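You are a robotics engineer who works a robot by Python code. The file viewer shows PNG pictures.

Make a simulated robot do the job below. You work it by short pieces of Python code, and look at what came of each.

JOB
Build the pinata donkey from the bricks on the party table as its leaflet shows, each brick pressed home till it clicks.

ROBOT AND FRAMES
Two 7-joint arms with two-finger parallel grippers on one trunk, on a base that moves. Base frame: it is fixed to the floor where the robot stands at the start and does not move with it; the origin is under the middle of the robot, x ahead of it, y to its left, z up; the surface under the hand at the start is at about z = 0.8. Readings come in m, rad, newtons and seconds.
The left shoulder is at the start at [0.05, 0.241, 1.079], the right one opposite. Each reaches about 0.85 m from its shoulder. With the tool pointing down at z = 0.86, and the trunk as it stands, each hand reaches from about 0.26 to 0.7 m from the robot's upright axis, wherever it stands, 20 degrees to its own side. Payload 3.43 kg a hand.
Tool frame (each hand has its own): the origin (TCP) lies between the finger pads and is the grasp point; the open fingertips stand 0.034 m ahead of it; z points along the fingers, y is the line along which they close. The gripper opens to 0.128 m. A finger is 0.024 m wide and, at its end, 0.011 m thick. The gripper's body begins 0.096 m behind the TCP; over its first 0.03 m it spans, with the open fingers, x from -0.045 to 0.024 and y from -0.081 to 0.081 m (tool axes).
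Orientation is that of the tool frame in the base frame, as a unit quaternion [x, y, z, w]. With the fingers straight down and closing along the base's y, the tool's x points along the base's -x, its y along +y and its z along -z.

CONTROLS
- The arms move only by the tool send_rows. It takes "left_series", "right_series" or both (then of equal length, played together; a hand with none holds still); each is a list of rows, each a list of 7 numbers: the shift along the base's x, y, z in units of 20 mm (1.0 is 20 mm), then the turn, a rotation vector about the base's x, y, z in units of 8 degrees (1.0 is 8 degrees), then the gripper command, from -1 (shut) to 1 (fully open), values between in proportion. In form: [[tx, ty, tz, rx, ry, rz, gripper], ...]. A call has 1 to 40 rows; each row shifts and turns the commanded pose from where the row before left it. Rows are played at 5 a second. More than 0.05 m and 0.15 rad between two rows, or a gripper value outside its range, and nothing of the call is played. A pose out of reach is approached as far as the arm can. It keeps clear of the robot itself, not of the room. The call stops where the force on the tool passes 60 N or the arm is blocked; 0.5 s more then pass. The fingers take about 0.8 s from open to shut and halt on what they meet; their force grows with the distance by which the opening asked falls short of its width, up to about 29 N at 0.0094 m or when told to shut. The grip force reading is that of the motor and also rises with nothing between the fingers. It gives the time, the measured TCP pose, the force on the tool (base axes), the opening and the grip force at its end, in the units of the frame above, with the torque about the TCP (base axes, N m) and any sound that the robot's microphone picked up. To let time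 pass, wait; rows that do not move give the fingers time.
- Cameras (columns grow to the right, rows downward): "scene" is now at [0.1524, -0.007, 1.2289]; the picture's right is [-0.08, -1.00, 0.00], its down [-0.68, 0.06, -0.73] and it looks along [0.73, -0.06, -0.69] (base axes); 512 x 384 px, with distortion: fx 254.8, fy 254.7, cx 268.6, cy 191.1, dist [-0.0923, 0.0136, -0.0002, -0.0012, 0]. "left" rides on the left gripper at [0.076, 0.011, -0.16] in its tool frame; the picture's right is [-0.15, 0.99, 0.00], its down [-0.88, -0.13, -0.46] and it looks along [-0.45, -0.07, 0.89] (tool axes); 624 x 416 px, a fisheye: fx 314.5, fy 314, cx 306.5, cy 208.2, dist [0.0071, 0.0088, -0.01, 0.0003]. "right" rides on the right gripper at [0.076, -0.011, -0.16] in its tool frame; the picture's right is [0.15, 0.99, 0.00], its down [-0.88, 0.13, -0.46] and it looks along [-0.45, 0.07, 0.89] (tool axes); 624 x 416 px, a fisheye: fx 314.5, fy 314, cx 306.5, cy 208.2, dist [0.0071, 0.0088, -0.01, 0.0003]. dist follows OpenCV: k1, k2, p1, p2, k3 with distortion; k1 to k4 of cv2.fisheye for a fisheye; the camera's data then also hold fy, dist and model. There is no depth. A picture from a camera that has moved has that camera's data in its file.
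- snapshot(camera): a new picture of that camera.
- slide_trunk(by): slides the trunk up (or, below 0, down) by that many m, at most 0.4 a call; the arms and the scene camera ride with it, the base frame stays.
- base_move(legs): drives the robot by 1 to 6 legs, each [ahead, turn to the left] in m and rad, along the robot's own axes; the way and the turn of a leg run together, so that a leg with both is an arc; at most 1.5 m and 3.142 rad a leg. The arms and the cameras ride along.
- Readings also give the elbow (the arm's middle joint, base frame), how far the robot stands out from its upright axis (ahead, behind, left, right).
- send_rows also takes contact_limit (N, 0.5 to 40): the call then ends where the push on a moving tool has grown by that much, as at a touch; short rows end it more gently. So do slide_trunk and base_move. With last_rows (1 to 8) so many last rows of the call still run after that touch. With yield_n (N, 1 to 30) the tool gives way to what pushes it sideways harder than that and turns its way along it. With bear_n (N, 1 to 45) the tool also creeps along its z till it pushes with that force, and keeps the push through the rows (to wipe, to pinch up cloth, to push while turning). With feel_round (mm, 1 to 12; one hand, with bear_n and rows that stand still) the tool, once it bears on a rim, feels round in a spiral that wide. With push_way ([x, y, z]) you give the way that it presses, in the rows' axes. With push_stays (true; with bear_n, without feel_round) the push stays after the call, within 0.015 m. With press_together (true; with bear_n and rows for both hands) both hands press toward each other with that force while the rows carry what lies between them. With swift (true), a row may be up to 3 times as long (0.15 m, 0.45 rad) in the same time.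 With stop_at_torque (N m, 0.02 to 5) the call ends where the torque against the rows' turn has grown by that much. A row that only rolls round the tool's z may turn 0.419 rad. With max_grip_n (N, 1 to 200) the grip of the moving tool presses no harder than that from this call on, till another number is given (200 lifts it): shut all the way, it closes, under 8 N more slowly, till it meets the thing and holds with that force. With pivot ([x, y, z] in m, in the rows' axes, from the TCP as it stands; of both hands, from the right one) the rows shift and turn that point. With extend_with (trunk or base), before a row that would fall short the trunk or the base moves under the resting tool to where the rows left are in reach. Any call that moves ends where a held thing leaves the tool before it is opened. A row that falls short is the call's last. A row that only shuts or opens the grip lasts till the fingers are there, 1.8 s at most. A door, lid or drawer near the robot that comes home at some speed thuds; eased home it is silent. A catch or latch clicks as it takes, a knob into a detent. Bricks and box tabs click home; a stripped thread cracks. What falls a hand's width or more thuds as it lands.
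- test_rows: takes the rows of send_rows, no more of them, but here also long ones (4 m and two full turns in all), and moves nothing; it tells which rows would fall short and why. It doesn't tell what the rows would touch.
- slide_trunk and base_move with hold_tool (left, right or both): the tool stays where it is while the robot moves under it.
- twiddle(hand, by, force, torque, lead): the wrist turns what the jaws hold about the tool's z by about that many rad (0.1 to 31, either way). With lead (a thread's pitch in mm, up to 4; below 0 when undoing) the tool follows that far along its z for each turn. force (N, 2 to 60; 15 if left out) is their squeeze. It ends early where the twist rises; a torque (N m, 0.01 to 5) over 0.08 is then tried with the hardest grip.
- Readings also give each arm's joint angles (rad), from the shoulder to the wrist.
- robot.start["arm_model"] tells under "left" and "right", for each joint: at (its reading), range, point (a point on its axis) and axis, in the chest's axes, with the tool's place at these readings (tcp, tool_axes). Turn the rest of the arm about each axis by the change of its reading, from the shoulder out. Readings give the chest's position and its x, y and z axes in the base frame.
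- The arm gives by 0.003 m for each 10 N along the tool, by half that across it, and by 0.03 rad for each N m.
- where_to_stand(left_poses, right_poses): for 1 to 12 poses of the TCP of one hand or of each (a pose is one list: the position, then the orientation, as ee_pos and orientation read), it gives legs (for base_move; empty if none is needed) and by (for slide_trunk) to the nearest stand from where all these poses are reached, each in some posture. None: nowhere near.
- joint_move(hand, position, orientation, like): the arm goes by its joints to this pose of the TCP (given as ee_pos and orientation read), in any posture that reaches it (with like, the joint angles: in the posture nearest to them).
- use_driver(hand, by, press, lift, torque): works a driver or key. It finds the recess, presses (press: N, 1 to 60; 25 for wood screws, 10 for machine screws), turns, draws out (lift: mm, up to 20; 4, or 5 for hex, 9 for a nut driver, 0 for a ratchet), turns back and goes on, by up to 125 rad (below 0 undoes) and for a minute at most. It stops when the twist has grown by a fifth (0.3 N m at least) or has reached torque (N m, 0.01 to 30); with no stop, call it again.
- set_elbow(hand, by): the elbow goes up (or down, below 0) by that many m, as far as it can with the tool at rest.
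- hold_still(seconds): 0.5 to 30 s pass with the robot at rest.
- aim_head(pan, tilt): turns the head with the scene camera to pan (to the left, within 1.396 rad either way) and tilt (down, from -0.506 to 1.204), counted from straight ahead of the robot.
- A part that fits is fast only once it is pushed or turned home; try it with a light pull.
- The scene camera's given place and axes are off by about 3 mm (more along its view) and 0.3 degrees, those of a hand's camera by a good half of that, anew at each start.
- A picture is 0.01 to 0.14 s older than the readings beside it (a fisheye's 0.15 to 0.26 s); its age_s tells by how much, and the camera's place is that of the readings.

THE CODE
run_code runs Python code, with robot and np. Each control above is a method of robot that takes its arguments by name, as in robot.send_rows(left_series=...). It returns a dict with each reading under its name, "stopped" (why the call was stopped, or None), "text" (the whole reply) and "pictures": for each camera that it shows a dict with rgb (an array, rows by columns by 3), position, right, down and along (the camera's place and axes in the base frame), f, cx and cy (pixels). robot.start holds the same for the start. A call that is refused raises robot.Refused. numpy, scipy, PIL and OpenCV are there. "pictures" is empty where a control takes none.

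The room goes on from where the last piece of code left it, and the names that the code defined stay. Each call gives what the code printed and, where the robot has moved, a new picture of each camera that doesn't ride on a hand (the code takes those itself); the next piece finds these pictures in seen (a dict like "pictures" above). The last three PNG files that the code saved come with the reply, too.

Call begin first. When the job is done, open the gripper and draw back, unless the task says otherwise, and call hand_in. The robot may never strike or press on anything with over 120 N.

Request:
begin()

```text
The code runs in /workdir/runs/start0.
clock: 0.0
left_ee_pos: [0.2813, 0.1151, 1.1028]
left_orientation: [0.0, 1.0, 0.001, 0.0]
left_force: [-0.5, 0.2, 0.5]
left_wrist_torque: [-0.01, 0.0, 0.03]
left_width: 0.1283
left_finger_force: 0.1
left_joint angles: [2.028, 0.545, -1.129, 1.97, -0.888, 1.977, -1.477]
left_elbow: [0.294, 0.3856, 1.2079]
right_ee_pos: [0.4042, -0.1765, 1.1094]
right_orientation: [0.001, 1.0, 0.0, 0.0]
right_force: [0.0, 0.0, 0.7]
right_wrist_torque: [0.01, 0.01, 0.01]
right_width: 0.1282
right_finger_force: 0.0
right_joint angles: [2.087, 0.648, -1.389, 1.632, -1.087, 2.011, -2.007]
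right_elbow: [0.271, -0.4107, 1.2105]
trunk travel left (down, up): [-0.25, 0.151]
robot x, y, heading: [0.0004, 0.0, 0.002]
stands out: [0.448, 0.28, 0.454, 0.479]
chest position: [-0.0001, 0.0002, 1.0799]
chest axes: [[1.0, 0.0, 0.0], [0.0, 1.0, 0.0], [0.0, 0.0, 1.0]]
head pan, tilt: [-0.084, 0.756]
at 0 s; pictures: scene
```

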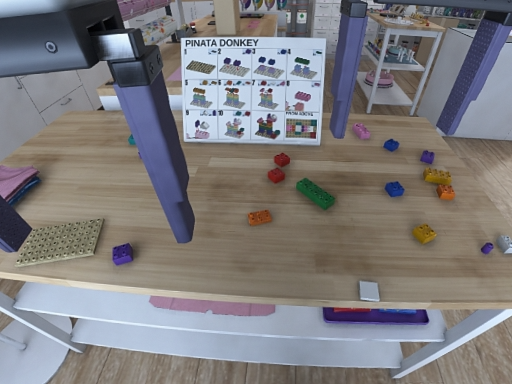

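```python
import numpy as np, cv2, json
from PIL import Image
print(robot.start.keys())
print(robot.start['arm_model'])
for c in ['left','right']:
    r=robot.snapshot(camera=c)
    p=r['pictures'][c]
    print(r['text'])
    print({k:v for k,v in p.items() if k!='rgb'})
    Image.fromarray(p['rgb']).save(f'{c}.png')
p=robot.start['pictures']['scene']
print({k:v for k,v in p.items() if k!='rgb'})
Image.fromarray(p['rgb']).resize((1536,1152),Image.LANCZOS).save('s.png')
```

```text
dict_keys(['stopped', 'text', 'clock', 'left_ee_pos', 'left_orientation', 'left_force', 'left_wrist_torque', 'left_width', 'left_finger_force', 'left_joint angles', 'left_elbow', 'right_ee_pos', 'right_orientation', 'right_force', 'right_wrist_torque', 'right_width', 'right_finger_force', 'right_joint angles', 'right_elbow', 'trunk travel left (down, up)', 'robot x, y, heading', 'stands out', 'chest position', 'chest axes', 'head pan, tilt', 'pictures', 'arm_model'])
{'left': {'at': [2.02877, 0.54402, -1.12905, 1.97117, -0.88855, 1.97728, -1.47585], 'range': [[-1.15192, 2.96706], [-0.40143, 2.56563], [-2.56563, 2.56563], [0.03491, 2.51327], [-2.86234, 2.86234], [-2.00713, 2.00713], [-3.00197, 3.00197]], 'point': [[0.05, 0.1768, 0.0], [0.05, 0.2412, 0.0], [0.1214, 0.2893, 0.0352], [0.2925, 0.3861, 0.1291], [0.3002, 0.3019, 0.1787], [0.2825, 0.1154, 0.2595], [0.2824, 0.1154, 0.2045]], 'axis': [[0.0, -1.0, 0.0], [-0.4421, 0.0, 0.897], [-0.7675, -0.5176, -0.3782], [0.5981, -0.3658, -0.713], [0.0866, 0.914, -0.3963], [0.9955, -0.0946, -0.0007], [0.0008, 0.0008, 1.0]], 'slides': [False, False, False, False, False, False, False], 'tcp': [0.2823, 0.1152, 0.0235], 'tool_axes': [[-1.0, -0.0001, 0.0008], [-0.0001, 1.0, -0.0008], [-0.0008, -0.0008, -1.0]]}, 'right': {'at': [2.08741, 0.64804, -1.38946, 1.63153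, -1.08699, 2.00992, -2.00783], 'range': [[-1.15192, 2.96706], [-0.40143, 2.56563], [-2.56563, 2.56563], [0.03491, 2.51327], [-2.86234, 2.86234], [-2.00713, 2.00713], [-3.00197, 3.00197]], 'point': [[0.05, -0.1767, 0.0], [0.05, -0.2411, 0.0], [0.1145, -0.2973, 0.0366], [0.2734, -0.4126, 0.1311], [0.3247, -0.345, 0.1803], [0.4031, -0.1779, 0.2671], [0.4031, -0.1779, 0.2121]], 'axis': [[0.0, -1.0, 0.0], [0.4939, 0.0, -0.8695], [0.6932, -0.6037, 0.3938], [-0.5805, -0.1438, 0.8014], [0.3843, 0.8194, 0.4254], [-0.9055, 0.4243, 0.0007], [-0.0005, 0.0005, -1.0]], 'slides': [False, False, False, False, False, False, False], 'tcp': [0.403, -0.1778, 0.0311], 'tool_axes': [[-1.0, 0.0012, 0.0005], [0.0012, 1.0, 0.0005], [-0.0005, 0.0005, -1.0]]}}
taken
{'position': array([0.2063, 0.1277, 1.2627]), 'right': array([ 1.472e-01,  9.891e-01, -6.000e-04]), 'down': array([ 0.8808, -0.1307,  0.455 ]), 'along': array([ 0.45  , -0.0675, -0.8904]), 'f': 314.5, 'cx': 306.5, 'cy': 208.2, 'fy': 314.0, 'dist': array([ 0.0071,  0.0088, -0.01  ,  0.0003]), 'model': 'fisheye', 'age_s': 0.223}
taken
{'position': array([ 0.3262, -0.1896,  1.2688]), 'right': array([-1.454e-01,  9.894e-01, -4.000e-04]), 'down': array([0.881 , 0.1296, 0.455 ]), 'along': array([ 0.4503,  0.0657, -0.8905]), 'f': 314.5, 'cx': 306.5, 'cy': 208.2, 'fy': 314.0, 'dist': array([ 0.0071,  0.0088, -0.01  ,  0.0003]), 'model': 'fisheye', 'age_s': 0.208}
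{'position': array([ 0.1524, -0.007 ,  1.2289]), 'right': array([-0.084 , -0.9965,  0.    ]), 'down': array([-0.6834,  0.0576, -0.7278]), 'along': array([ 0.7252, -0.0611, -0.6858]), 'f': 254.8, 'cx': 268.6, 'cy': 191.1, 'fy': 254.7, 'dist': array([-0.0923,  0.0136, -0.0002, -0.0012,  0.    ]), 'model': 'radial', 'age_s': 0.032}
at 0 s; pictures: left.png, right.png, s.png
```

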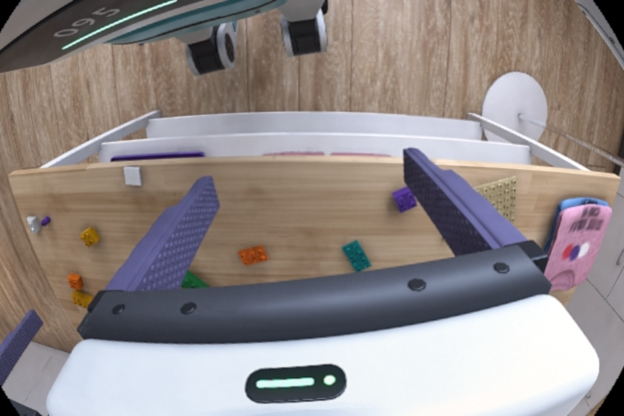

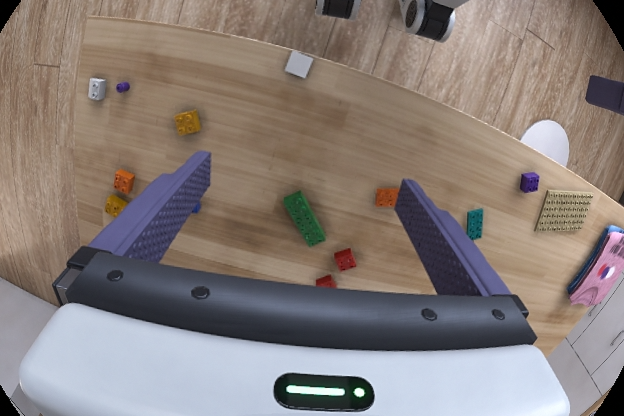

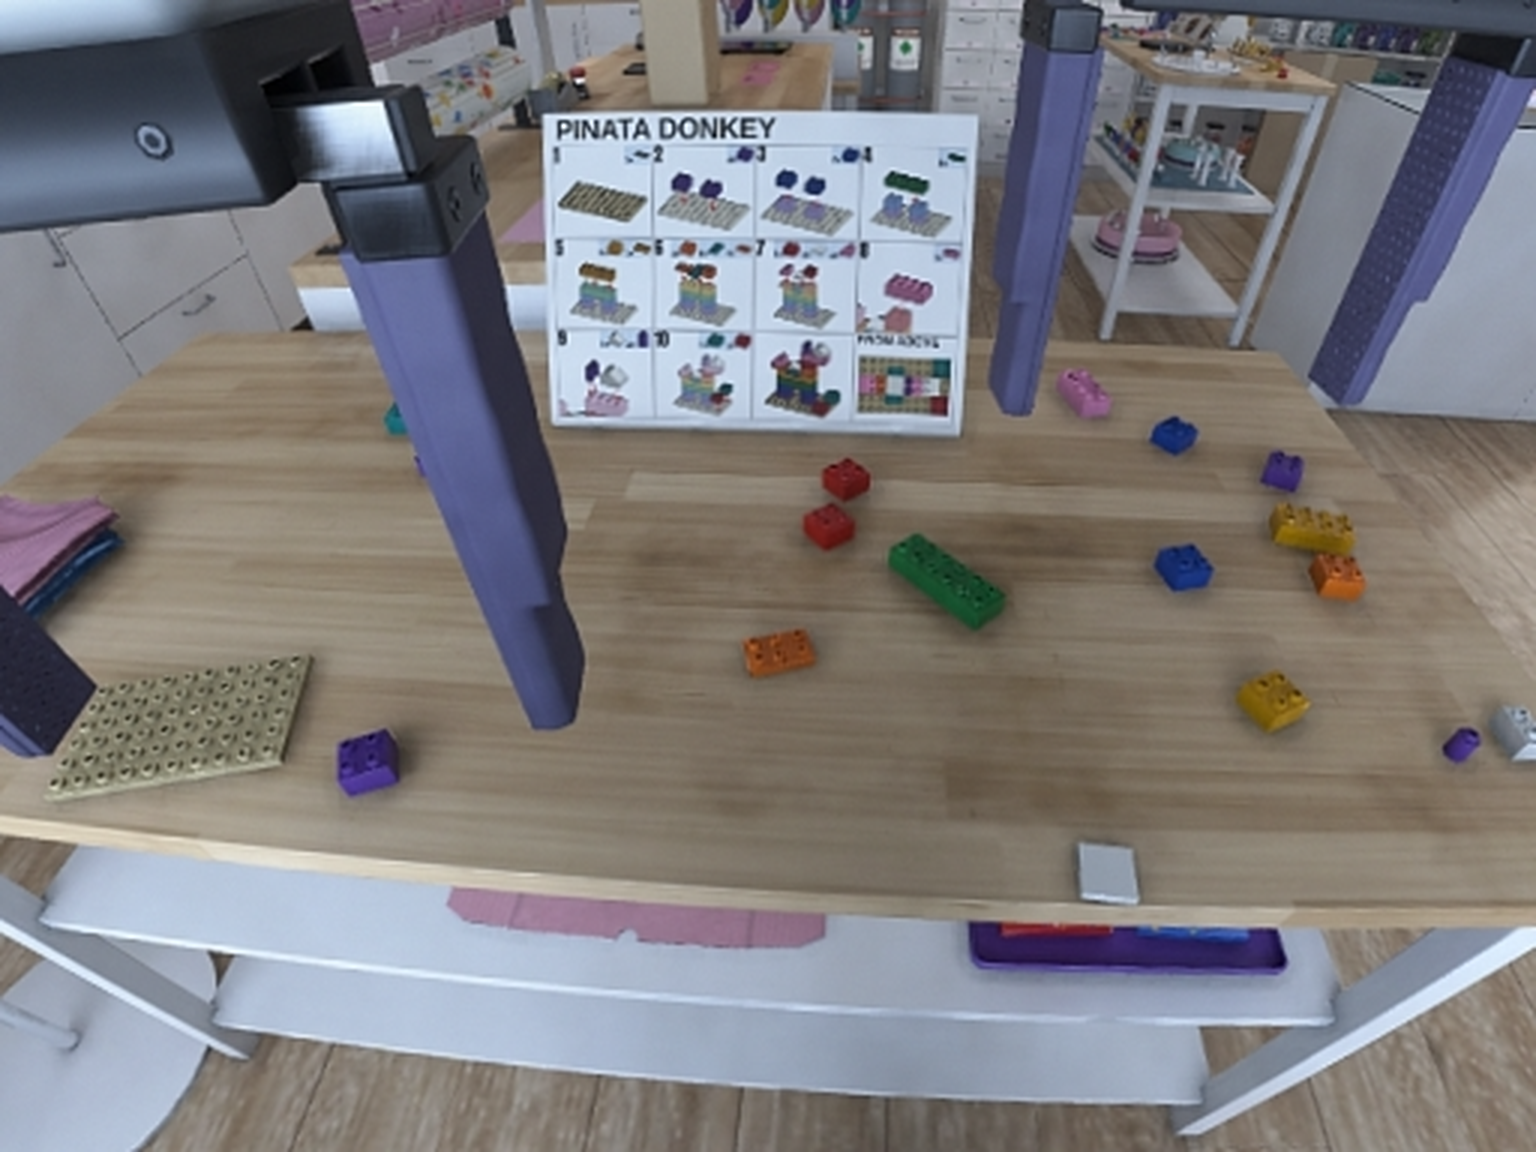

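```python
from scipy.spatial.transform import Rotation as Rot
def camK(p): return np.array([[p['f'],0,p['cx']],[0,p['fy'],p['cy']],[0,0,1.]])
def camR(p): return np.stack([p['right'],p['down'],p['along']],1)
def rays(p,uv):
    uv=np.array(uv,float).reshape(-1,1,2)
    if p['model']=='fisheye':
        x=(uv[:,0,0]-p['cx'])/p['f']; y=(uv[:,0,1]-p['cy'])/p['fy']
        rd=np.hypot(x,y); th=rd.copy(); k=p['dist']
        for _ in range(12):
            t2=th*th
            fv=th*(1+k[0]*t2+k[1]*t2**2+k[2]*t2**3+k[3]*t2**4)-rd
            df=1+3*k[0]*t2+5*k[1]*t2**2+7*k[2]*t2**3+9*k[3]*t2**4
            th=th-fv/df
        s=np.sin(th)/np.maximum(rd,1e-9)
        d=np.stack([x*s,y*s,np.cos(th)],1)
    else:
        n=cv2.undistortPointsIter(uv,camK(p),np.array(p['dist'],float),None,None,(3,50,1e-9)).reshape(-1,2)
        d=np.c_[n,np.ones(len(n))]; d/=np.linalg.norm(d,axis=1)[:,None]
    return d@camR(p).T
def onz(p,uv,z):
    d=rays(p,uv); o=np.array(p['position'])
    t=(z-o[2])/d[:,2]
    return o+d*t[:,None]
def proj(p,P):
    P=np.array(P,float).reshape(-1,3)
    c=(P-np.array(p['position']))@camR(p)
    if p['model']=='fisheye':
        r=np.hypot(c[:,0],c[:,1]); th=np.arctan2(r,c[:,2]); k=p['dist']; t2=th*th
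        rd=th*(1+k[0]*t2+k[1]*t2**2+k[2]*t2**3+k[3]*t2**4)
        s=rd/np.maximum(r,1e-12)
        return np.stack([p['f']*c[:,0]*s+p['cx'],p['fy']*c[:,1]*s+p['cy']],1)
    else:
        x=c[:,0]/c[:,2]; y=c[:,1]/c[:,2]; k1,k2,p1,p2,k3=p['dist']; r2=x*x+y*y
        f=1+k1*r2+k2*r2*r2+k3*r2**3
        xd=x*f+2*p1*x*y+p2*(r2+2*x*x); yd=y*f+p1*(r2+2*y*y)+2*p2*x*y
        return np.stack([p['f']*xd+p['cx'],p['fy']*yd+p['cy']],1)
np.set_printoptions(precision=4,suppress=True,linewidth=160)
p=robot.start['pictures']['scene']
pts={'leafL':(184,142),'leafR':(320,145),'plate1':(16,266),'plate2':(94,255),'plate3':(104,218),'purple':(122,256),'tile':(369,291),'green':(315,194),'pink':(361,131),'white':(506,245),'tableFR':(426,117),'tableFL':(70,111),'edge':(256,300)}
for k,v in pts.items(): print(k,onz(p,[v],0.8)[0])
```

```text
leafL [0.852  0.2002 0.8   ]
leafR [ 0.7981 -0.2196  0.8   ]
plate1 [0.429  0.4798 0.8   ]
plate2 [0.4483 0.3207 0.8   ]
plate3 [0.5481 0.3369 0.8   ]
purple [0.4428 0.2607 0.8   ]
tile [ 0.3338 -0.2009  0.8   ]
green [ 0.5862 -0.1569  0.8   ]
pink [ 0.873  -0.3791  0.8   ]
white [ 0.3936 -0.5423  0.8   ]
tableFR [ 0.9646 -0.676   0.8   ]
tableFL [1.1473 0.7192 0.8   ]
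edge [ 0.3373 -0.0011  0.8   ]
at 0 s; pictures: none, as the robot has not moved
```

```python
p=robot.start['pictures']['scene']
o=p['position']
d=rays(p,[(181,38),(326,38.5)])
BL,BR=onz(p,[(184,142),(320,145)],0.8)
w=np.linalg.norm(BL-BR)
for z in [1.0,1.05,1.08,1.1,1.12]:
    T=onz(p,[(181,38),(326,38.5)],z); print(z,T,np.linalg.norm(T[0]-T[1]),w)

ST={'last':robot.start}
GR={'left':1.0,'right':1.0}
def upd(r):
    if 'left_ee_pos' in r: ST['last']=r
    return r
def pose(h):
    r=ST['last']; return np.array(r[h+'_ee_pos'],float),Rot.from_quat(r[h+'_orientation'])
R0=Rot.from_quat([0,1,0,0])
def down(yaw_deg=0,tilt=0):
    return Rot.from_euler('z',yaw_deg,degrees=True)*Rot.from_euler('y',-tilt,degrees=True)*R0
def mkrows(h,pos=None,R=None,g=None,step=0.03,rstep=0.12,n=None,start=None):
    p0,Ra=start if start is not None else pose(h)
    dp=np.zeros(3) if pos is None else np.array(pos,float)-p0
    rv=np.zeros(3) if R is None else (R*Ra.inv()).as_rotvec()
    if g is None: g=GR[h]
    if n is None: n=int(max(1,np.ceil(np.linalg.norm(dp)/step),np.ceil(np.linalg.norm(rv)/rstep)))
    row=list(dp/n/0.02)+list(rv/n/np.radians(8))+[g]
    return [[float(x) for x in row] for _ in range(n)]
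def brief(r,h):
    q=Rot.from_quat(r[h+'_orientation']); e=(q*R0.inv()).as_euler('xyz',degrees=True)
    t=r['text']; 
    snd=[l for l in t.split('\n') if any(w in l.lower() for w in ['sound','click','thud','heard','micro'])]
    print(h,'t',r.get('clock'),'pos',np.array(r[h+'_ee_pos']),'eul',e.round(2),'F',r[h+'_force'],'T',r[h+'_wrist_torque'],'w',r[h+'_width'],'gf',r[h+'_finger_force'],'stop:',r['stopped'],snd if snd else '')
def send(h,rows,quiet=False,**kw):
    r=None
    for i in range(0,len(rows),40):
        r=upd(robot.send_rows(**{h+'_series':rows[i:i+40]},**kw))
        GR[h]=rows[min(i+39,len(rows)-1)][6]
        if r['stopped']: break
    if not quiet: brief(r,h)
    return r
def goto(h,pos=None,R=None,g=None,step=0.03,rstep=0.12,n=None,quiet=False,**kw):
    return send(h,mkrows(h,pos,R,g,step,rstep,n),quiet=quiet,**kw)
def test(h,pos=None,R=None):
    r=robot.test_rows(**{h+'_series':mkrows(h,pos,R,step=0.05,rstep=0.15)}); print(r['text']); return r
def snap(c,name=None,scale=1,rot=False):
    r=robot.snapshot(camera=c); p=r['pictures'][c]
    if name:
        im=Image.fromarray(p['rgb'])
        if rot: im=im.rotate(180)
        if scale!=1: im=im.resize((int(im.width*scale),int(im.height*scale)),Image.LANCZOS)
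        im.save(name)
    return p
test('right',[0.68,-0.12,1.05],down(0,50))
test('left',[0.68,0.1,1.05],down(0,50))
```

```text
1.0 [[ 1.3391  0.2537  1.    ]
 [ 1.267  -0.3332  1.    ]] 0.5912304753926211 0.4232005460151588
1.05 [[ 1.0799  0.1967  1.05  ]
 [ 1.0235 -0.2619  1.05  ]] 0.46208445630292666 0.4232005460151588
1.08 [[ 0.9244  0.1626  1.08  ]
 [ 0.8775 -0.2192  1.08  ]] 0.38459684484911 0.4232005460151588
1.1 [[ 0.8207  0.1398  1.1   ]
 [ 0.7801 -0.1907  1.1   ]] 0.33293843721323213 0.4232005460151588
1.12 [[ 0.717   0.117   1.12  ]
 [ 0.6827 -0.1622  1.12  ]] 0.2812800295773543 0.4232005460151588
every row is in reach
every row is in reach
at 0 s; pictures: scene
```

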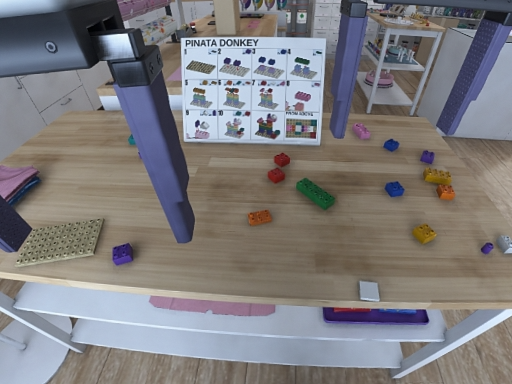

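```python
test('right',[0.78,-0.04,1.06],down(-7,50))
goto('right',[0.74,-0.04,1.08],down(-7,50))
p=snap('right','a.png',2,rot=True)
print(p['position'],p['along'])
```

```text
every row is in reach
right t 3.1 pos [ 0.7385 -0.041   1.0803] eul [  0.35 -50.03  -7.25] F [-0.5, 1.0, 0.2] T [-0.01, 0.03, -0.02] w 0.1282 gf 0.1 stop: None 
[ 0.5666 -0.0322  1.1242] [ 0.9726 -0.0512 -0.2268]
at 3 s; pictures: scene, a.png
```

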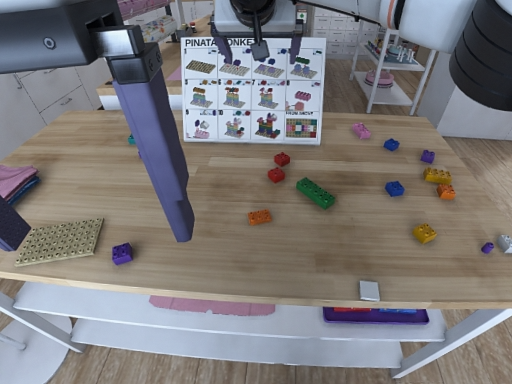

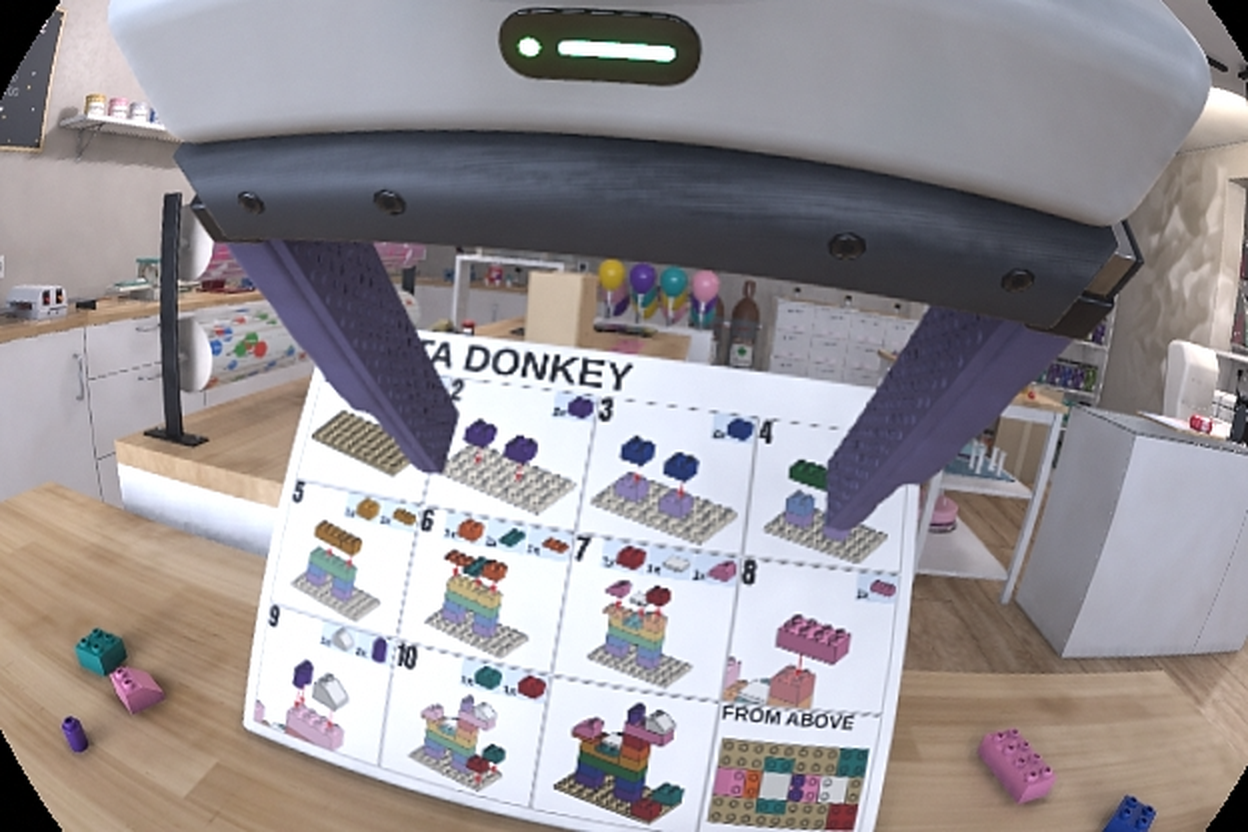

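```python
def tri(obs):
    A=np.zeros((3,3));b=np.zeros(3)
    for p,uv in obs:
        d=rays(p,[uv])[0]; M=np.eye(3)-np.outer(d,d); A+=M; b+=M@np.array(p['position'])
    X=np.linalg.solve(A,b)
    res=[np.linalg.norm(proj(p,X)[0]-np.array(uv)) for p,uv in obs]
    return X,np.array(res)
def ur(u,v,s=2): return (623-((u+0.5)/s-0.5),415-((v+0.5)/s-0.5))
ps=robot.start['pictures']['scene']; pa=p
def us(u,v): return ((u+.5)/3-.5,(v+.5)/3-.5)
L={}
L['BL']=tri([(ps,us(553,424)),(pa,ur(245,724))])
L['x34']=tri([(ps,us(756,239)),(pa,ur(575,535))])
L['x1']=tri([(ps,us(654,328)),(pa,ur(396,645))])
L['x2']=tri([(ps,us(860,240)),(pa,ur(741,557))])
L['x3']=tri([(ps,us(856,333)),(pa,ur(722,703))])
L['x4']=tri([(ps,us(758,145)),(pa,ur(597,396))])
for k,v in L.items(): print(k,v)
P=np.array([v[0] for v in L.values()]); c=P.mean(0); u,s,vt=np.linalg.svd(P-c); print(c,vt[2],s)
```

```text
BL (array([0.8729, 0.2064, 0.792 ]), array([0.4411, 0.9021]))
x34 (array([ 0.9292, -0.0225,  0.9583]), array([0.2612, 0.6585]))
x1 (array([0.8867, 0.0844, 0.8867]), array([0.5617, 1.3366]))
x2 (array([ 0.8979, -0.1222,  0.9663]), array([0.265 , 0.6304]))
x3 (array([ 0.8553, -0.1164,  0.8894]), array([0.4718, 1.2138]))
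x4 (array([ 0.9312, -0.028 ,  1.0469]), array([0.4522, 1.0177]))
[0.8955 0.0003 0.9233] [ 0.9096 -0.1445 -0.3895] [0.3173 0.1445 0.0252]
at 3 s; pictures: none, as the robot has not moved
```

```python
goto('right',[0.77,-0.13,1.0],down(-7,50))
pb=snap('right','a.png',2,rot=True)
goto('right',[0.77,0.07,1.0],down(-7,50))
pc=snap('right','b.png',2,rot=True)
```

```text
right t 4.7 pos [ 0.769  -0.1297  0.9999] eul [ -0.45 -50.06  -6.63] F [0.1, 0.0, 0.5] T [-0.01, -0.02, 0.0] w 0.1282 gf 0.1 stop: None 
right t 6.2 pos [0.7697 0.0053 1.0006] eul [  0.17 -49.89  -7.16] F [0.6, 0.5, 0.3] T [0.05, 0.03, 0.01] w 0.1282 gf 0.0 stop: None
at 6 s; pictures: scene, a.png, b.png
```

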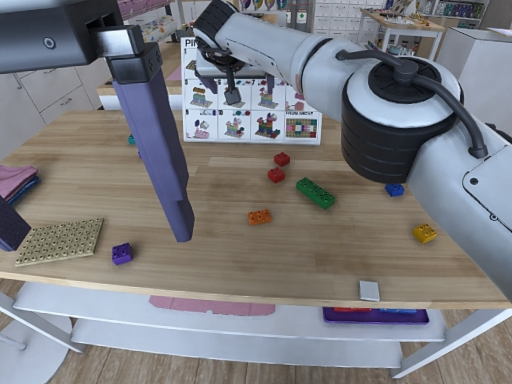

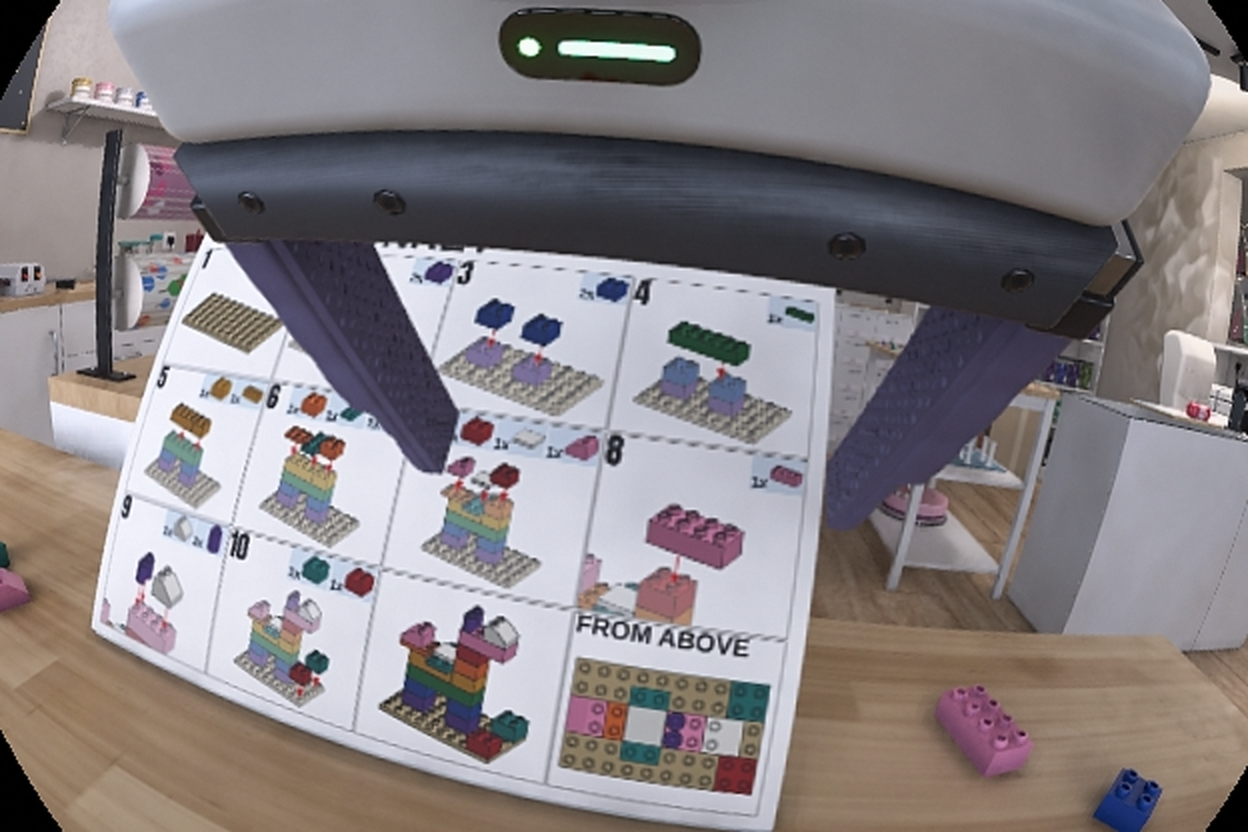

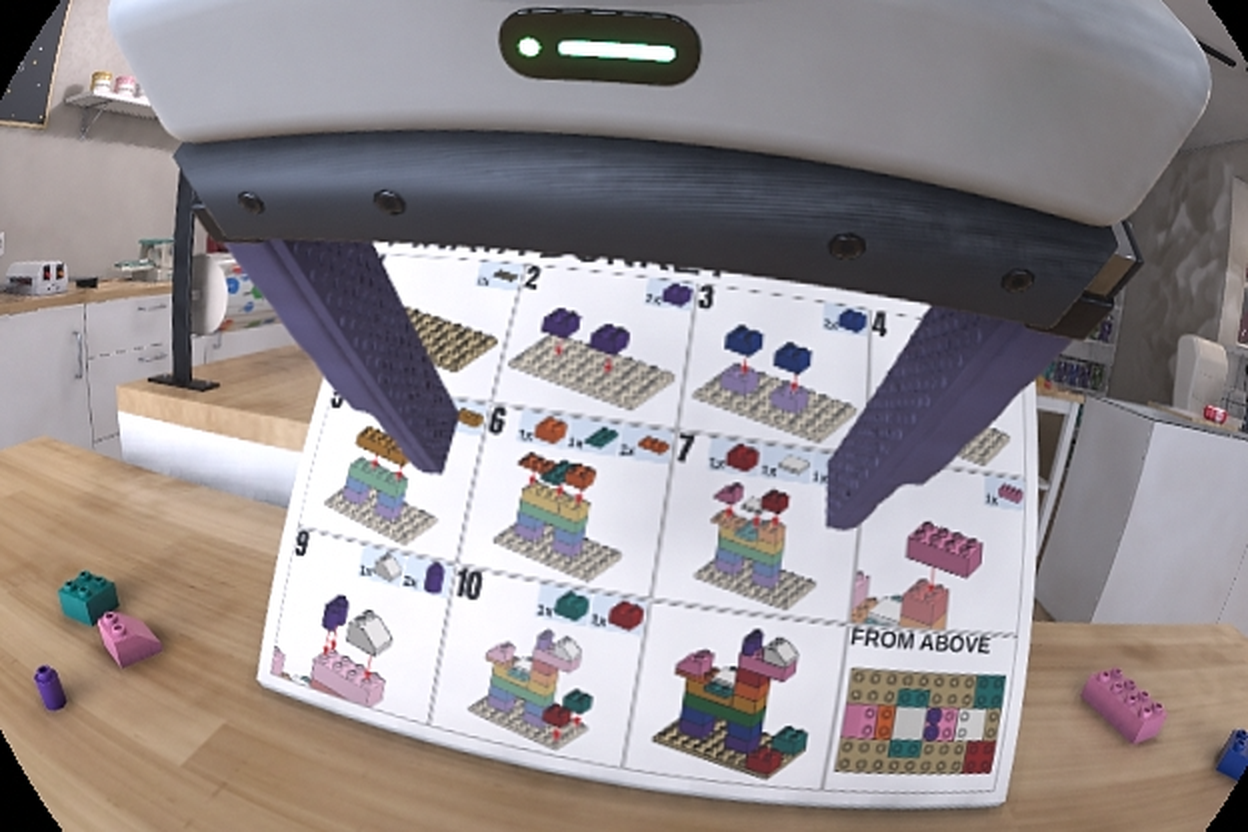

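```python
L={}
L['BL']=tri([(pa,ur(245,724)),(pb,ur(92,627)),(pc,ur(257,682))])
L['r2c1']=tri([(pa,ur(396,645)),(pb,ur(232,528)),(pc,ur(457,564))])
L['r1c3']=tri([(pa,ur(741,557)),(pb,ur(603,432))])
L['r2c3']=tri([(pa,ur(722,703)),(pb,ur(575,610)),(pc,ur(851,625))])
L['r2c2']=tri([(pa,ur(549,675)),(pb,ur(380,568)),(pc,ur(649,598))])
L['r0c2']=tri([(pa,ur(597,396)),(pb,ur(459,258)),(pc,ur(698,282))])
L['r3c2']=tri([(pa,ur(531,808)),(pb,ur(354,733)),(pc,ur(621,768))])
L['r3c1']=tri([(pa,ur(376,770)),(pb,ur(206,675)),(pc,ur(429,726))])
for k,v in L.items(): print(k,v)
P=np.array([v[0] for v in L.values()]); c=P.mean(0); u,s,vt=np.linalg.svd(P-c); print(c,vt[2],s)
```

```text
BL (array([0.8555, 0.1973, 0.806 ]), array([2.7787, 2.0353, 1.0197]))
r2c1 (array([0.8807, 0.0808, 0.8893]), array([0.4848, 1.4132, 1.0779]))
r1c3 (array([ 0.9011, -0.1227,  0.9639]), array([1.4045, 1.6782]))
r2c3 (array([ 0.8524, -0.1176,  0.8893]), array([2.0433, 1.3888, 1.354 ]))
r2c2 (array([ 0.8694, -0.0167,  0.8888]), array([1.8875, 1.9993, 0.9784]))
r0c2 (array([ 0.9502, -0.03  ,  1.0419]), array([1.9332, 0.796 , 1.8995]))
r3c2 (array([ 0.8285, -0.0111,  0.8109]), array([2.4733, 2.4359, 0.542 ]))
r3c1 (array([0.8418, 0.0892, 0.8112]), array([1.3419, 1.6883, 0.8443]))
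[0.8724 0.0087 0.8877] [-0.8713  0.1194  0.4759] [0.3304 0.1798 0.0062]
at 6 s; pictures: none, as the robot has not moved
```

```python
goto('right',[0.42,-0.25,1.08],down(0,0))
r=ST['last']; print(r['text'])
pl=snap('left','a.png',2)
pr=snap('right','b.png',2)
print(onz(pl,[(210,72),(305,55),(120,55),(20,68)],0.08))
print(onz(pl,[(130,157),(300,155),(500,163)],0.8))
```

```text
right t 9.8 pos [ 0.4209 -0.2506  1.0792] eul [0. 0. 0.] F [-0.5, 0.1, -0.1] T [-0.01, 0.0, -0.02] w 0.1282 gf 0.0 stop: None 
clock: 9.8
left_ee_pos: [0.2814, 0.1152, 1.1026]
left_orientation: [0.0, 1.0, 0.0, 0.0]
left_force: [0.2, 0.6, -0.6]
left_wrist_torque: [0.0, 0.0, 0.0]
left_width: 0.1283
left_finger_force: 0.1
left_joint angles: [2.028, 0.545, -1.129, 1.972, -0.888, 1.977, -1.477]
left_elbow: [0.291, 0.3842, 1.2068]
right_ee_pos: [0.4209, -0.2506, 1.0792]
right_orientation: [0.0, 1.0, 0.0, 0.0]
right_force: [-0.5, 0.1, -0.1]
right_wrist_torque: [-0.01, 0.0, -0.02]
right_width: 0.1282
right_finger_force: 0.0
right_joint angles: [2.244, 0.831, -1.716, 1.667, -1.079, 1.876, -2.262]
right_elbow: [0.2272, -0.4578, 1.2162]
right joints allow a turn about the tool's z of: [5.585, -0.698]
trunk travel left (down, up): [-0.25, 0.151]
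robot x, y, heading: [0.0004, 0.0, 0.002]
stands out: [0.469, 0.28, 0.454, 0.523]
chest position: [-0.0007, 0.001, 1.0794]
chest axes: [[1.0, 0.0, -0.0001], [0.0, 1.0, 0.0], [0.0001, 0.0, 1.0]]
head pan, tilt: [-0.084, 0.756]
[[ 0.1837 -0.2349  0.08  ]
 [ 0.1883  0.1241  0.08  ]
 [ 0.0086 -0.6018  0.08  ]
 [-0.1606 -1.2296  0.08  ]]
[[ 0.2989 -0.1902  0.8   ]
 [ 0.3478  0.0964  0.8   ]
 [ 0.4016  0.4416  0.8   ]]
at 10 s; pictures: scene, a.png, b.png
```

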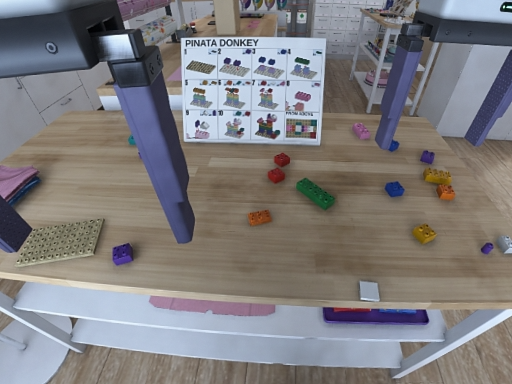

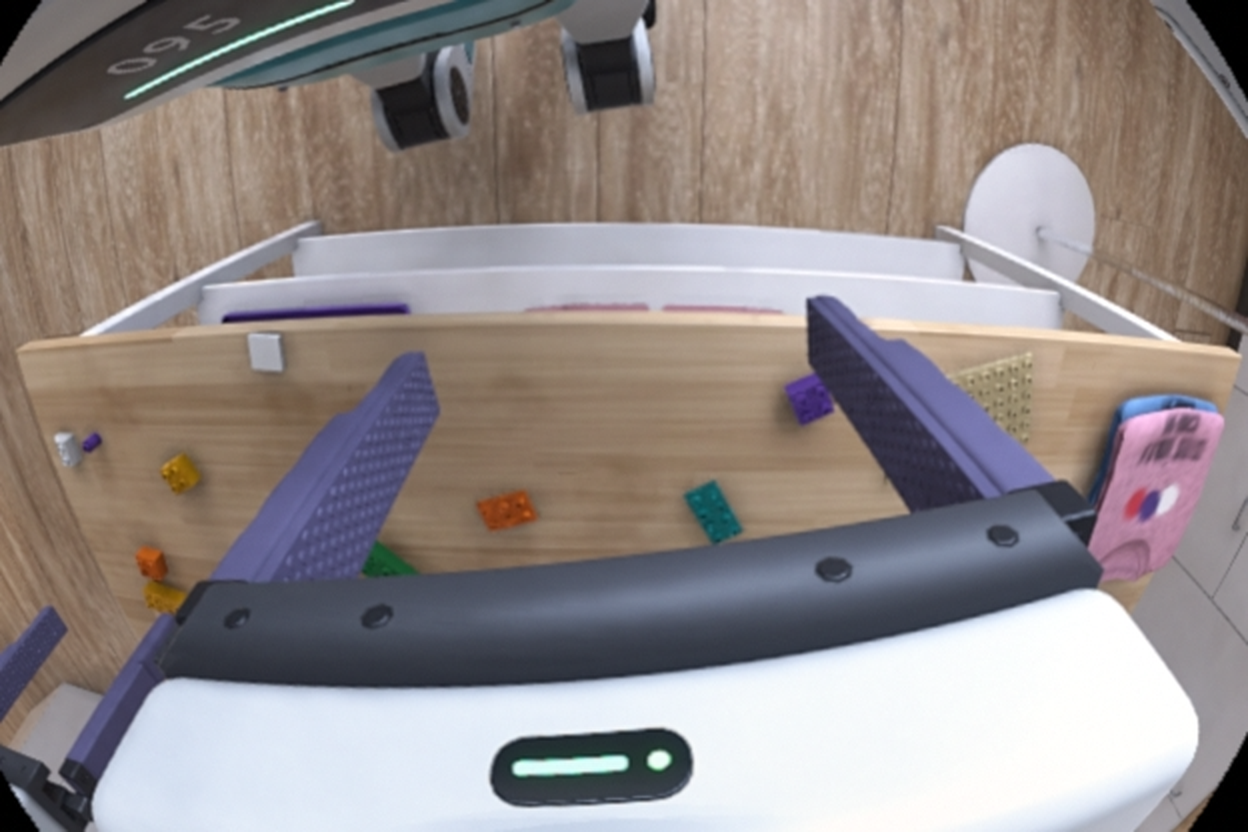

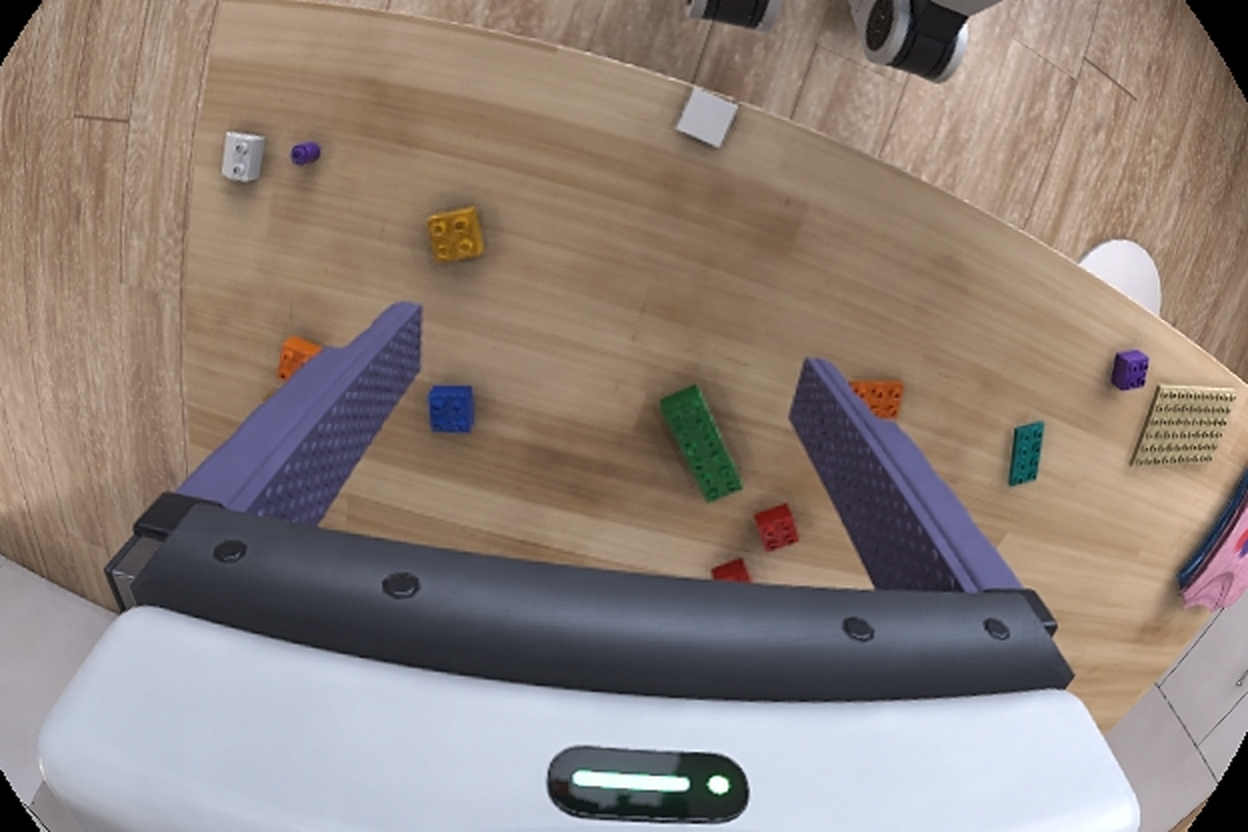

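```python
def u2(u,v,s=2): return ((u+.5)/s-.5,(v+.5)/s-.5)
print('feet',onz(pl,[u2(320,222),u2(938,228)],0.0))
for z in [0.1,0.15,0.2,0.25]: print('shelf1',z,onz(pl,[u2(298,238),u2(600,224),u2(960,246)],z))
for z in [0.4,0.45,0.5]: print('shelf2',z,onz(pl,[u2(203,288),u2(600,266),u2(1058,293)],z))
print('edge',onz(pl,[u2(20,345),u2(600,312),u2(1240,352)],0.8))
print('wheel',tri([(pl,u2(420,148)),(pr,u2(735,27))]),tri([(pl,u2(610,110)),(pr,u2(915,75))]))
print('scene shelf', tri([(ps,us(1176,1134)),(pl,u2(320,222))]), tri([(ps,us(250,1058)),(pl,u2(938,228))]))
print('shelf1 corner', tri([(ps,us(1203,1100)),(pl,u2(298,238))]), tri([(ps,us(214,1022)),(pl,u2(960,246))]))
print('far', onz(pc,[ur(88,595),ur(130,640),ur(50,690),ur(1125,700)],0.812))
```

```text
feet [[ 0.2886 -0.5198  0.    ]
 [ 0.4904  0.7985  0.    ]]
shelf1 0.1 [[ 0.3017 -0.527   0.1   ]
 [ 0.3944  0.0738  0.1   ]
 [ 0.5085  0.7989  0.1   ]]
shelf1 0.15 [[ 0.2976 -0.4988  0.15  ]
 [ 0.3863  0.0761  0.15  ]
 [ 0.4955  0.7701  0.15  ]]
shelf1 0.2 [[ 0.2935 -0.4706  0.2   ]
 [ 0.3782  0.0785  0.2   ]
 [ 0.4825  0.7412  0.2   ]]
shelf1 0.25 [[ 0.2894 -0.4425  0.25  ]
 [ 0.3701  0.0808  0.25  ]
 [ 0.4695  0.7123  0.25  ]]
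shelf2 0.4 [[ 0.3114 -0.5626  0.4   ]
 [ 0.4051  0.0786  0.4   ]
 [ 0.5206  0.8319  0.4   ]]
shelf2 0.45 [[ 0.3053 -0.5225  0.45  ]
 [ 0.3936  0.0814  0.45  ]
 [ 0.5023  0.7911  0.45  ]]
shelf2 0.5 [[ 0.2992 -0.4825  0.5   ]
 [ 0.3821  0.0843  0.5   ]
 [ 0.4841  0.7503  0.5   ]]
edge [[ 0.255  -0.5445  0.8   ]
 [ 0.349   0.0958  0.8   ]
 [ 0.4631  0.8328  0.8   ]]
wheel (array([ 0.1973, -0.1309,  0.4226]), array([0.9469, 1.0151])) (array([0.1943, 0.1248, 0.412 ]), array([0.6467, 0.6158]))
scene shelf (array([ 0.2911, -0.5356, -0.0232]), array([0.848, 0.831])) (array([ 0.5095,  0.8484, -0.093 ]), array([0.4614, 0.3836]))
shelf1 corner (array([ 0.3044, -0.524 ,  0.1161]), array([1.7447, 1.6669])) (array([0.5162, 0.8199, 0.0647]), array([0.4316, 0.3629]))
far [[ 0.88    0.3592  0.812 ]
 [ 0.8503  0.2921  0.812 ]
 [ 0.7842  0.3077  0.812 ]
 [ 0.8538 -0.37    0.812 ]]
at 10 s; pictures: none, as the robot has not moved
```

```python
r=upd(robot.base_move(legs=[[0,-0.16],[0.11,0]],contact_limit=15))
print(r['text'])
pl=snap('left','a.png',2)
```

```text
clock: 16.2
left_ee_pos: [0.388, 0.0541, 1.102]
left_orientation: [0.079, 0.997, 0.0, 0.001]
left_force: [0.5, 0.2, 0.5]
left_wrist_torque: [-0.03, -0.05, -0.01]
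left_width: 0.1283
left_finger_force: 0.1
left_joint angles: [2.028, 0.545, -1.129, 1.972, -0.888, 1.977, -1.477]
left_elbow: [0.4426, 0.3226, 1.2098]
right_ee_pos: [0.4676, -0.3282, 1.0777]
right_orientation: [0.08, 0.997, 0.0, 0.0]
right_force: [0.2, -0.3, 0.2]
right_wrist_torque: [0.02, 0.01, 0.04]
right_width: 0.1282
right_finger_force: 0.0
right_joint angles: [2.243, 0.829, -1.716, 1.665, -1.08, 1.878, -2.262]
right_elbow: [0.2417, -0.5026, 1.2154]
trunk travel left (down, up): [-0.25, 0.151]
robot x, y, heading: [0.0882, -0.0128, -0.159]
stands out: [0.469, 0.28, 0.454, 0.522]
chest position: [0.0907, -0.0145, 1.0789]
chest axes: [[0.9873, -0.1588, 0.0], [0.1588, 0.9873, 0.0], [0.0, 0.0, 1.0]]
head pan, tilt: [-0.084, 0.756]
stops so far: 1
stopped in leg 2: the robot was blocked (the scanner: something stands in the base's way); the commanded pose is now the measured one
at 16 s; pictures: scene, a.png
```

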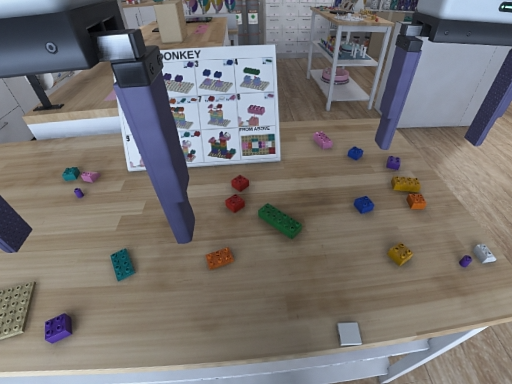

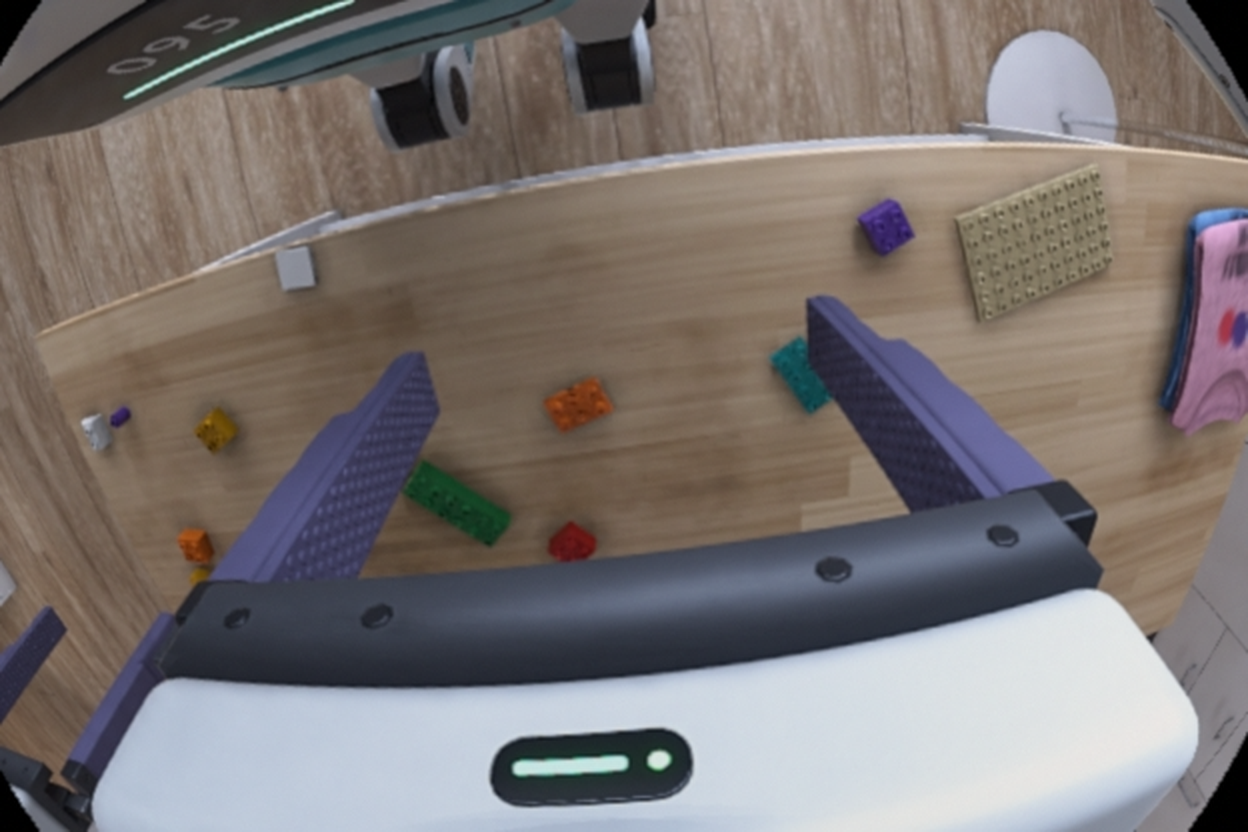

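```python
LN=np.array([-0.8713,0.1194,0.4759]); LN/=np.linalg.norm(LN)
LU=np.cross([0,0,1],LN); LU/=np.linalg.norm(LU)   # to the reader's right
LV=np.cross(LN,LU)  # up the sheet
print(LU,LV)
LC=np.array([0.8724,0.0087,0.8877])
for k,v in L.items(): print(k,((v[0]-LC)@np.stack([LU,LV,LN],1)))
def panel(rw,cl):  # centre, row 0..2 from top, col 0..3
    return LC+LU*(0.026+(cl-1.5)*0.102)+LV*(0.0+(1.5-rw)*0.089-0.0)
def viewpose(rw,cl,tilt=55,clear=0.07):
    return panel(rw,cl)+LN*clear+LV*0.035, down(-8,tilt)
for h,cl in [('right',3),('right',2),('left',1),('left',0)]:
    for rw in range(3):
        pos,R=viewpose(rw,cl); print(h,rw,cl,pos); test(h,pos,R)
```

```text
[-0.1358 -0.9907  0.    ] [ 0.4715 -0.0646  0.8795]
BL [-0.1845 -0.092  -0.0016]
r2c1 [-0.0726  0.0006  0.0021]
r1c3 [ 0.1262  0.089  -0.0044]
r2c3 [0.1279 0.0002 0.0031]
r2c2 [0.0255 0.0012 0.0001]
r0c2 [0.0277 0.1748 0.001 ]
r3c2 [ 0.0255 -0.087  -0.0007]
r3c1 [-0.0756 -0.0869 -0.0001]
right 0 3 [ 0.8666 -0.1712  1.0692]
every row is in reach
right 1 3 [ 0.8246 -0.1654  0.9909]
every row is in reach
right 2 3 [ 0.7826 -0.1597  0.9127]
every row is in reach
right 0 2 [ 0.8804 -0.0701  1.0692]
right hand would fall short: row 9, 10 (row 9: the arm would meet the robot's body; short by 0.003 m and 0.0 rad; no clear posture reaches the last pose from here; it does with the base 0.1 m ahead and 0.0 to the left; with extend_with the robot looks for a place from which the rows are in reach)
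right 1 2 [ 0.8384 -0.0644  0.9909]
every row is in reach
right 2 2 [ 0.7965 -0.0586  0.9127]
every row is in reach
left 0 1 [0.8943 0.0309 1.0692]
every row is in reach
left 1 1 [0.8523 0.0367 0.9909]
every row is in reach
left 2 1 [0.8103 0.0424 0.9127]
every row is in reach
left 0 0 [0.9081 0.132  1.0692]
every row is in reach
left 1 0 [0.8661 0.1377 0.9909]
every row is in reach
left 2 0 [0.8242 0.1435 0.9127]
every row is in reach
at 16 s; pictures: scene
```

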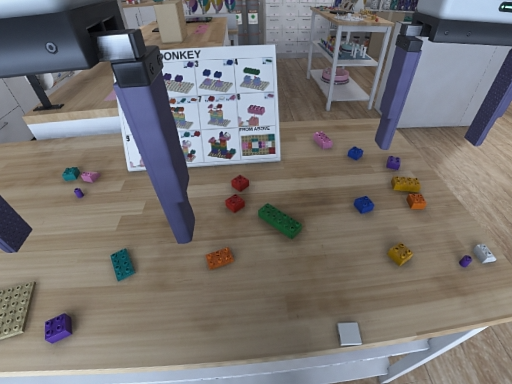

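```python
def rect(p,c,w=0.115,h=0.1,res=0.00016):
    nu,nv=int(w/res),int(h/res)
    uu,vv=np.meshgrid((np.arange(nu)-nu/2)*res,(nv/2-np.arange(nv))*res)
    P=c+uu.reshape(-1,1)*LU+vv.reshape(-1,1)*LV
    uv=proj(p,P).astype(np.float32).reshape(nv,nu,2)
    return cv2.remap(p['rgb'],uv[...,0],uv[...,1],cv2.INTER_LANCZOS4)
PAN={}
pos,R=viewpose(0,3); goto('right',pos+LN*0.08,R)
for rw,cl in [(0,3),(1,3),(2,3),(2,2),(1,2)]:
    pos,R=viewpose(rw,cl); r=goto('right',pos,R)
    if r['stopped']: break
    PAN[rw,cl]=[snap('right') for _ in range(3)]
def pimg(k):
    return np.mean([rect(p,panel(*k)).astype(float) for p in PAN[k]],0).astype(np.uint8)
Image.fromarray(np.hstack([pimg((0,3)),pimg((1,3))])).save('a.png')
Image.fromarray(np.hstack([pimg((2,2)),pimg((2,3))])).save('b.png')
Image.fromarray(pimg((1,2))).save('c.png')
```

```text
right t 19.2 pos [ 0.7978 -0.1607  1.1079] eul [ -0.4  -54.94  -7.94] F [-0.5, 0.5, -0.6] T [-0.02, -0.05, -0.01] w 0.1282 gf 0.1 stop: None 
right t 20.2 pos [ 0.8648 -0.1729  1.0704] eul [  0.39 -54.91  -7.96] F [-0.3, 0.0, 0.5] T [0.01, -0.01, -0.01] w 0.1282 gf 0.1 stop: None 
right t 21.3 pos [ 0.8246 -0.1652  0.9909] eul [  0.15 -55.02  -8.48] F [0.8, 0.6, 0.7] T [0.0, 0.0, -0.01] w 0.1282 gf 0.1 stop: None 
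right t 22.3 pos [ 0.7823 -0.1589  0.9109] eul [ -0.48 -55.15  -7.25] F [-0.4, 1.0, -1.1] T [-0.02, -0.02, 0.01] w 0.1282 gf 0.1 stop: None 
right t 23.6 pos [ 0.7962 -0.0582  0.9137] eul [  0.23 -54.92  -8.65] F [0.3, -0.1, 0.2] T [0.01, -0.01, -0.02] w 0.1282 gf 0.0 stop: None 
right t 24.6 pos [ 0.839  -0.066   0.9897] eul [ -0.05 -54.93  -7.86] F [0.7, -0.9, 0.1] T [0.02, -0.02, 0.0] w 0.1282 gf 0.0 stop: None
at 25 s; pictures: scene, a.png, b.png, c.png
```

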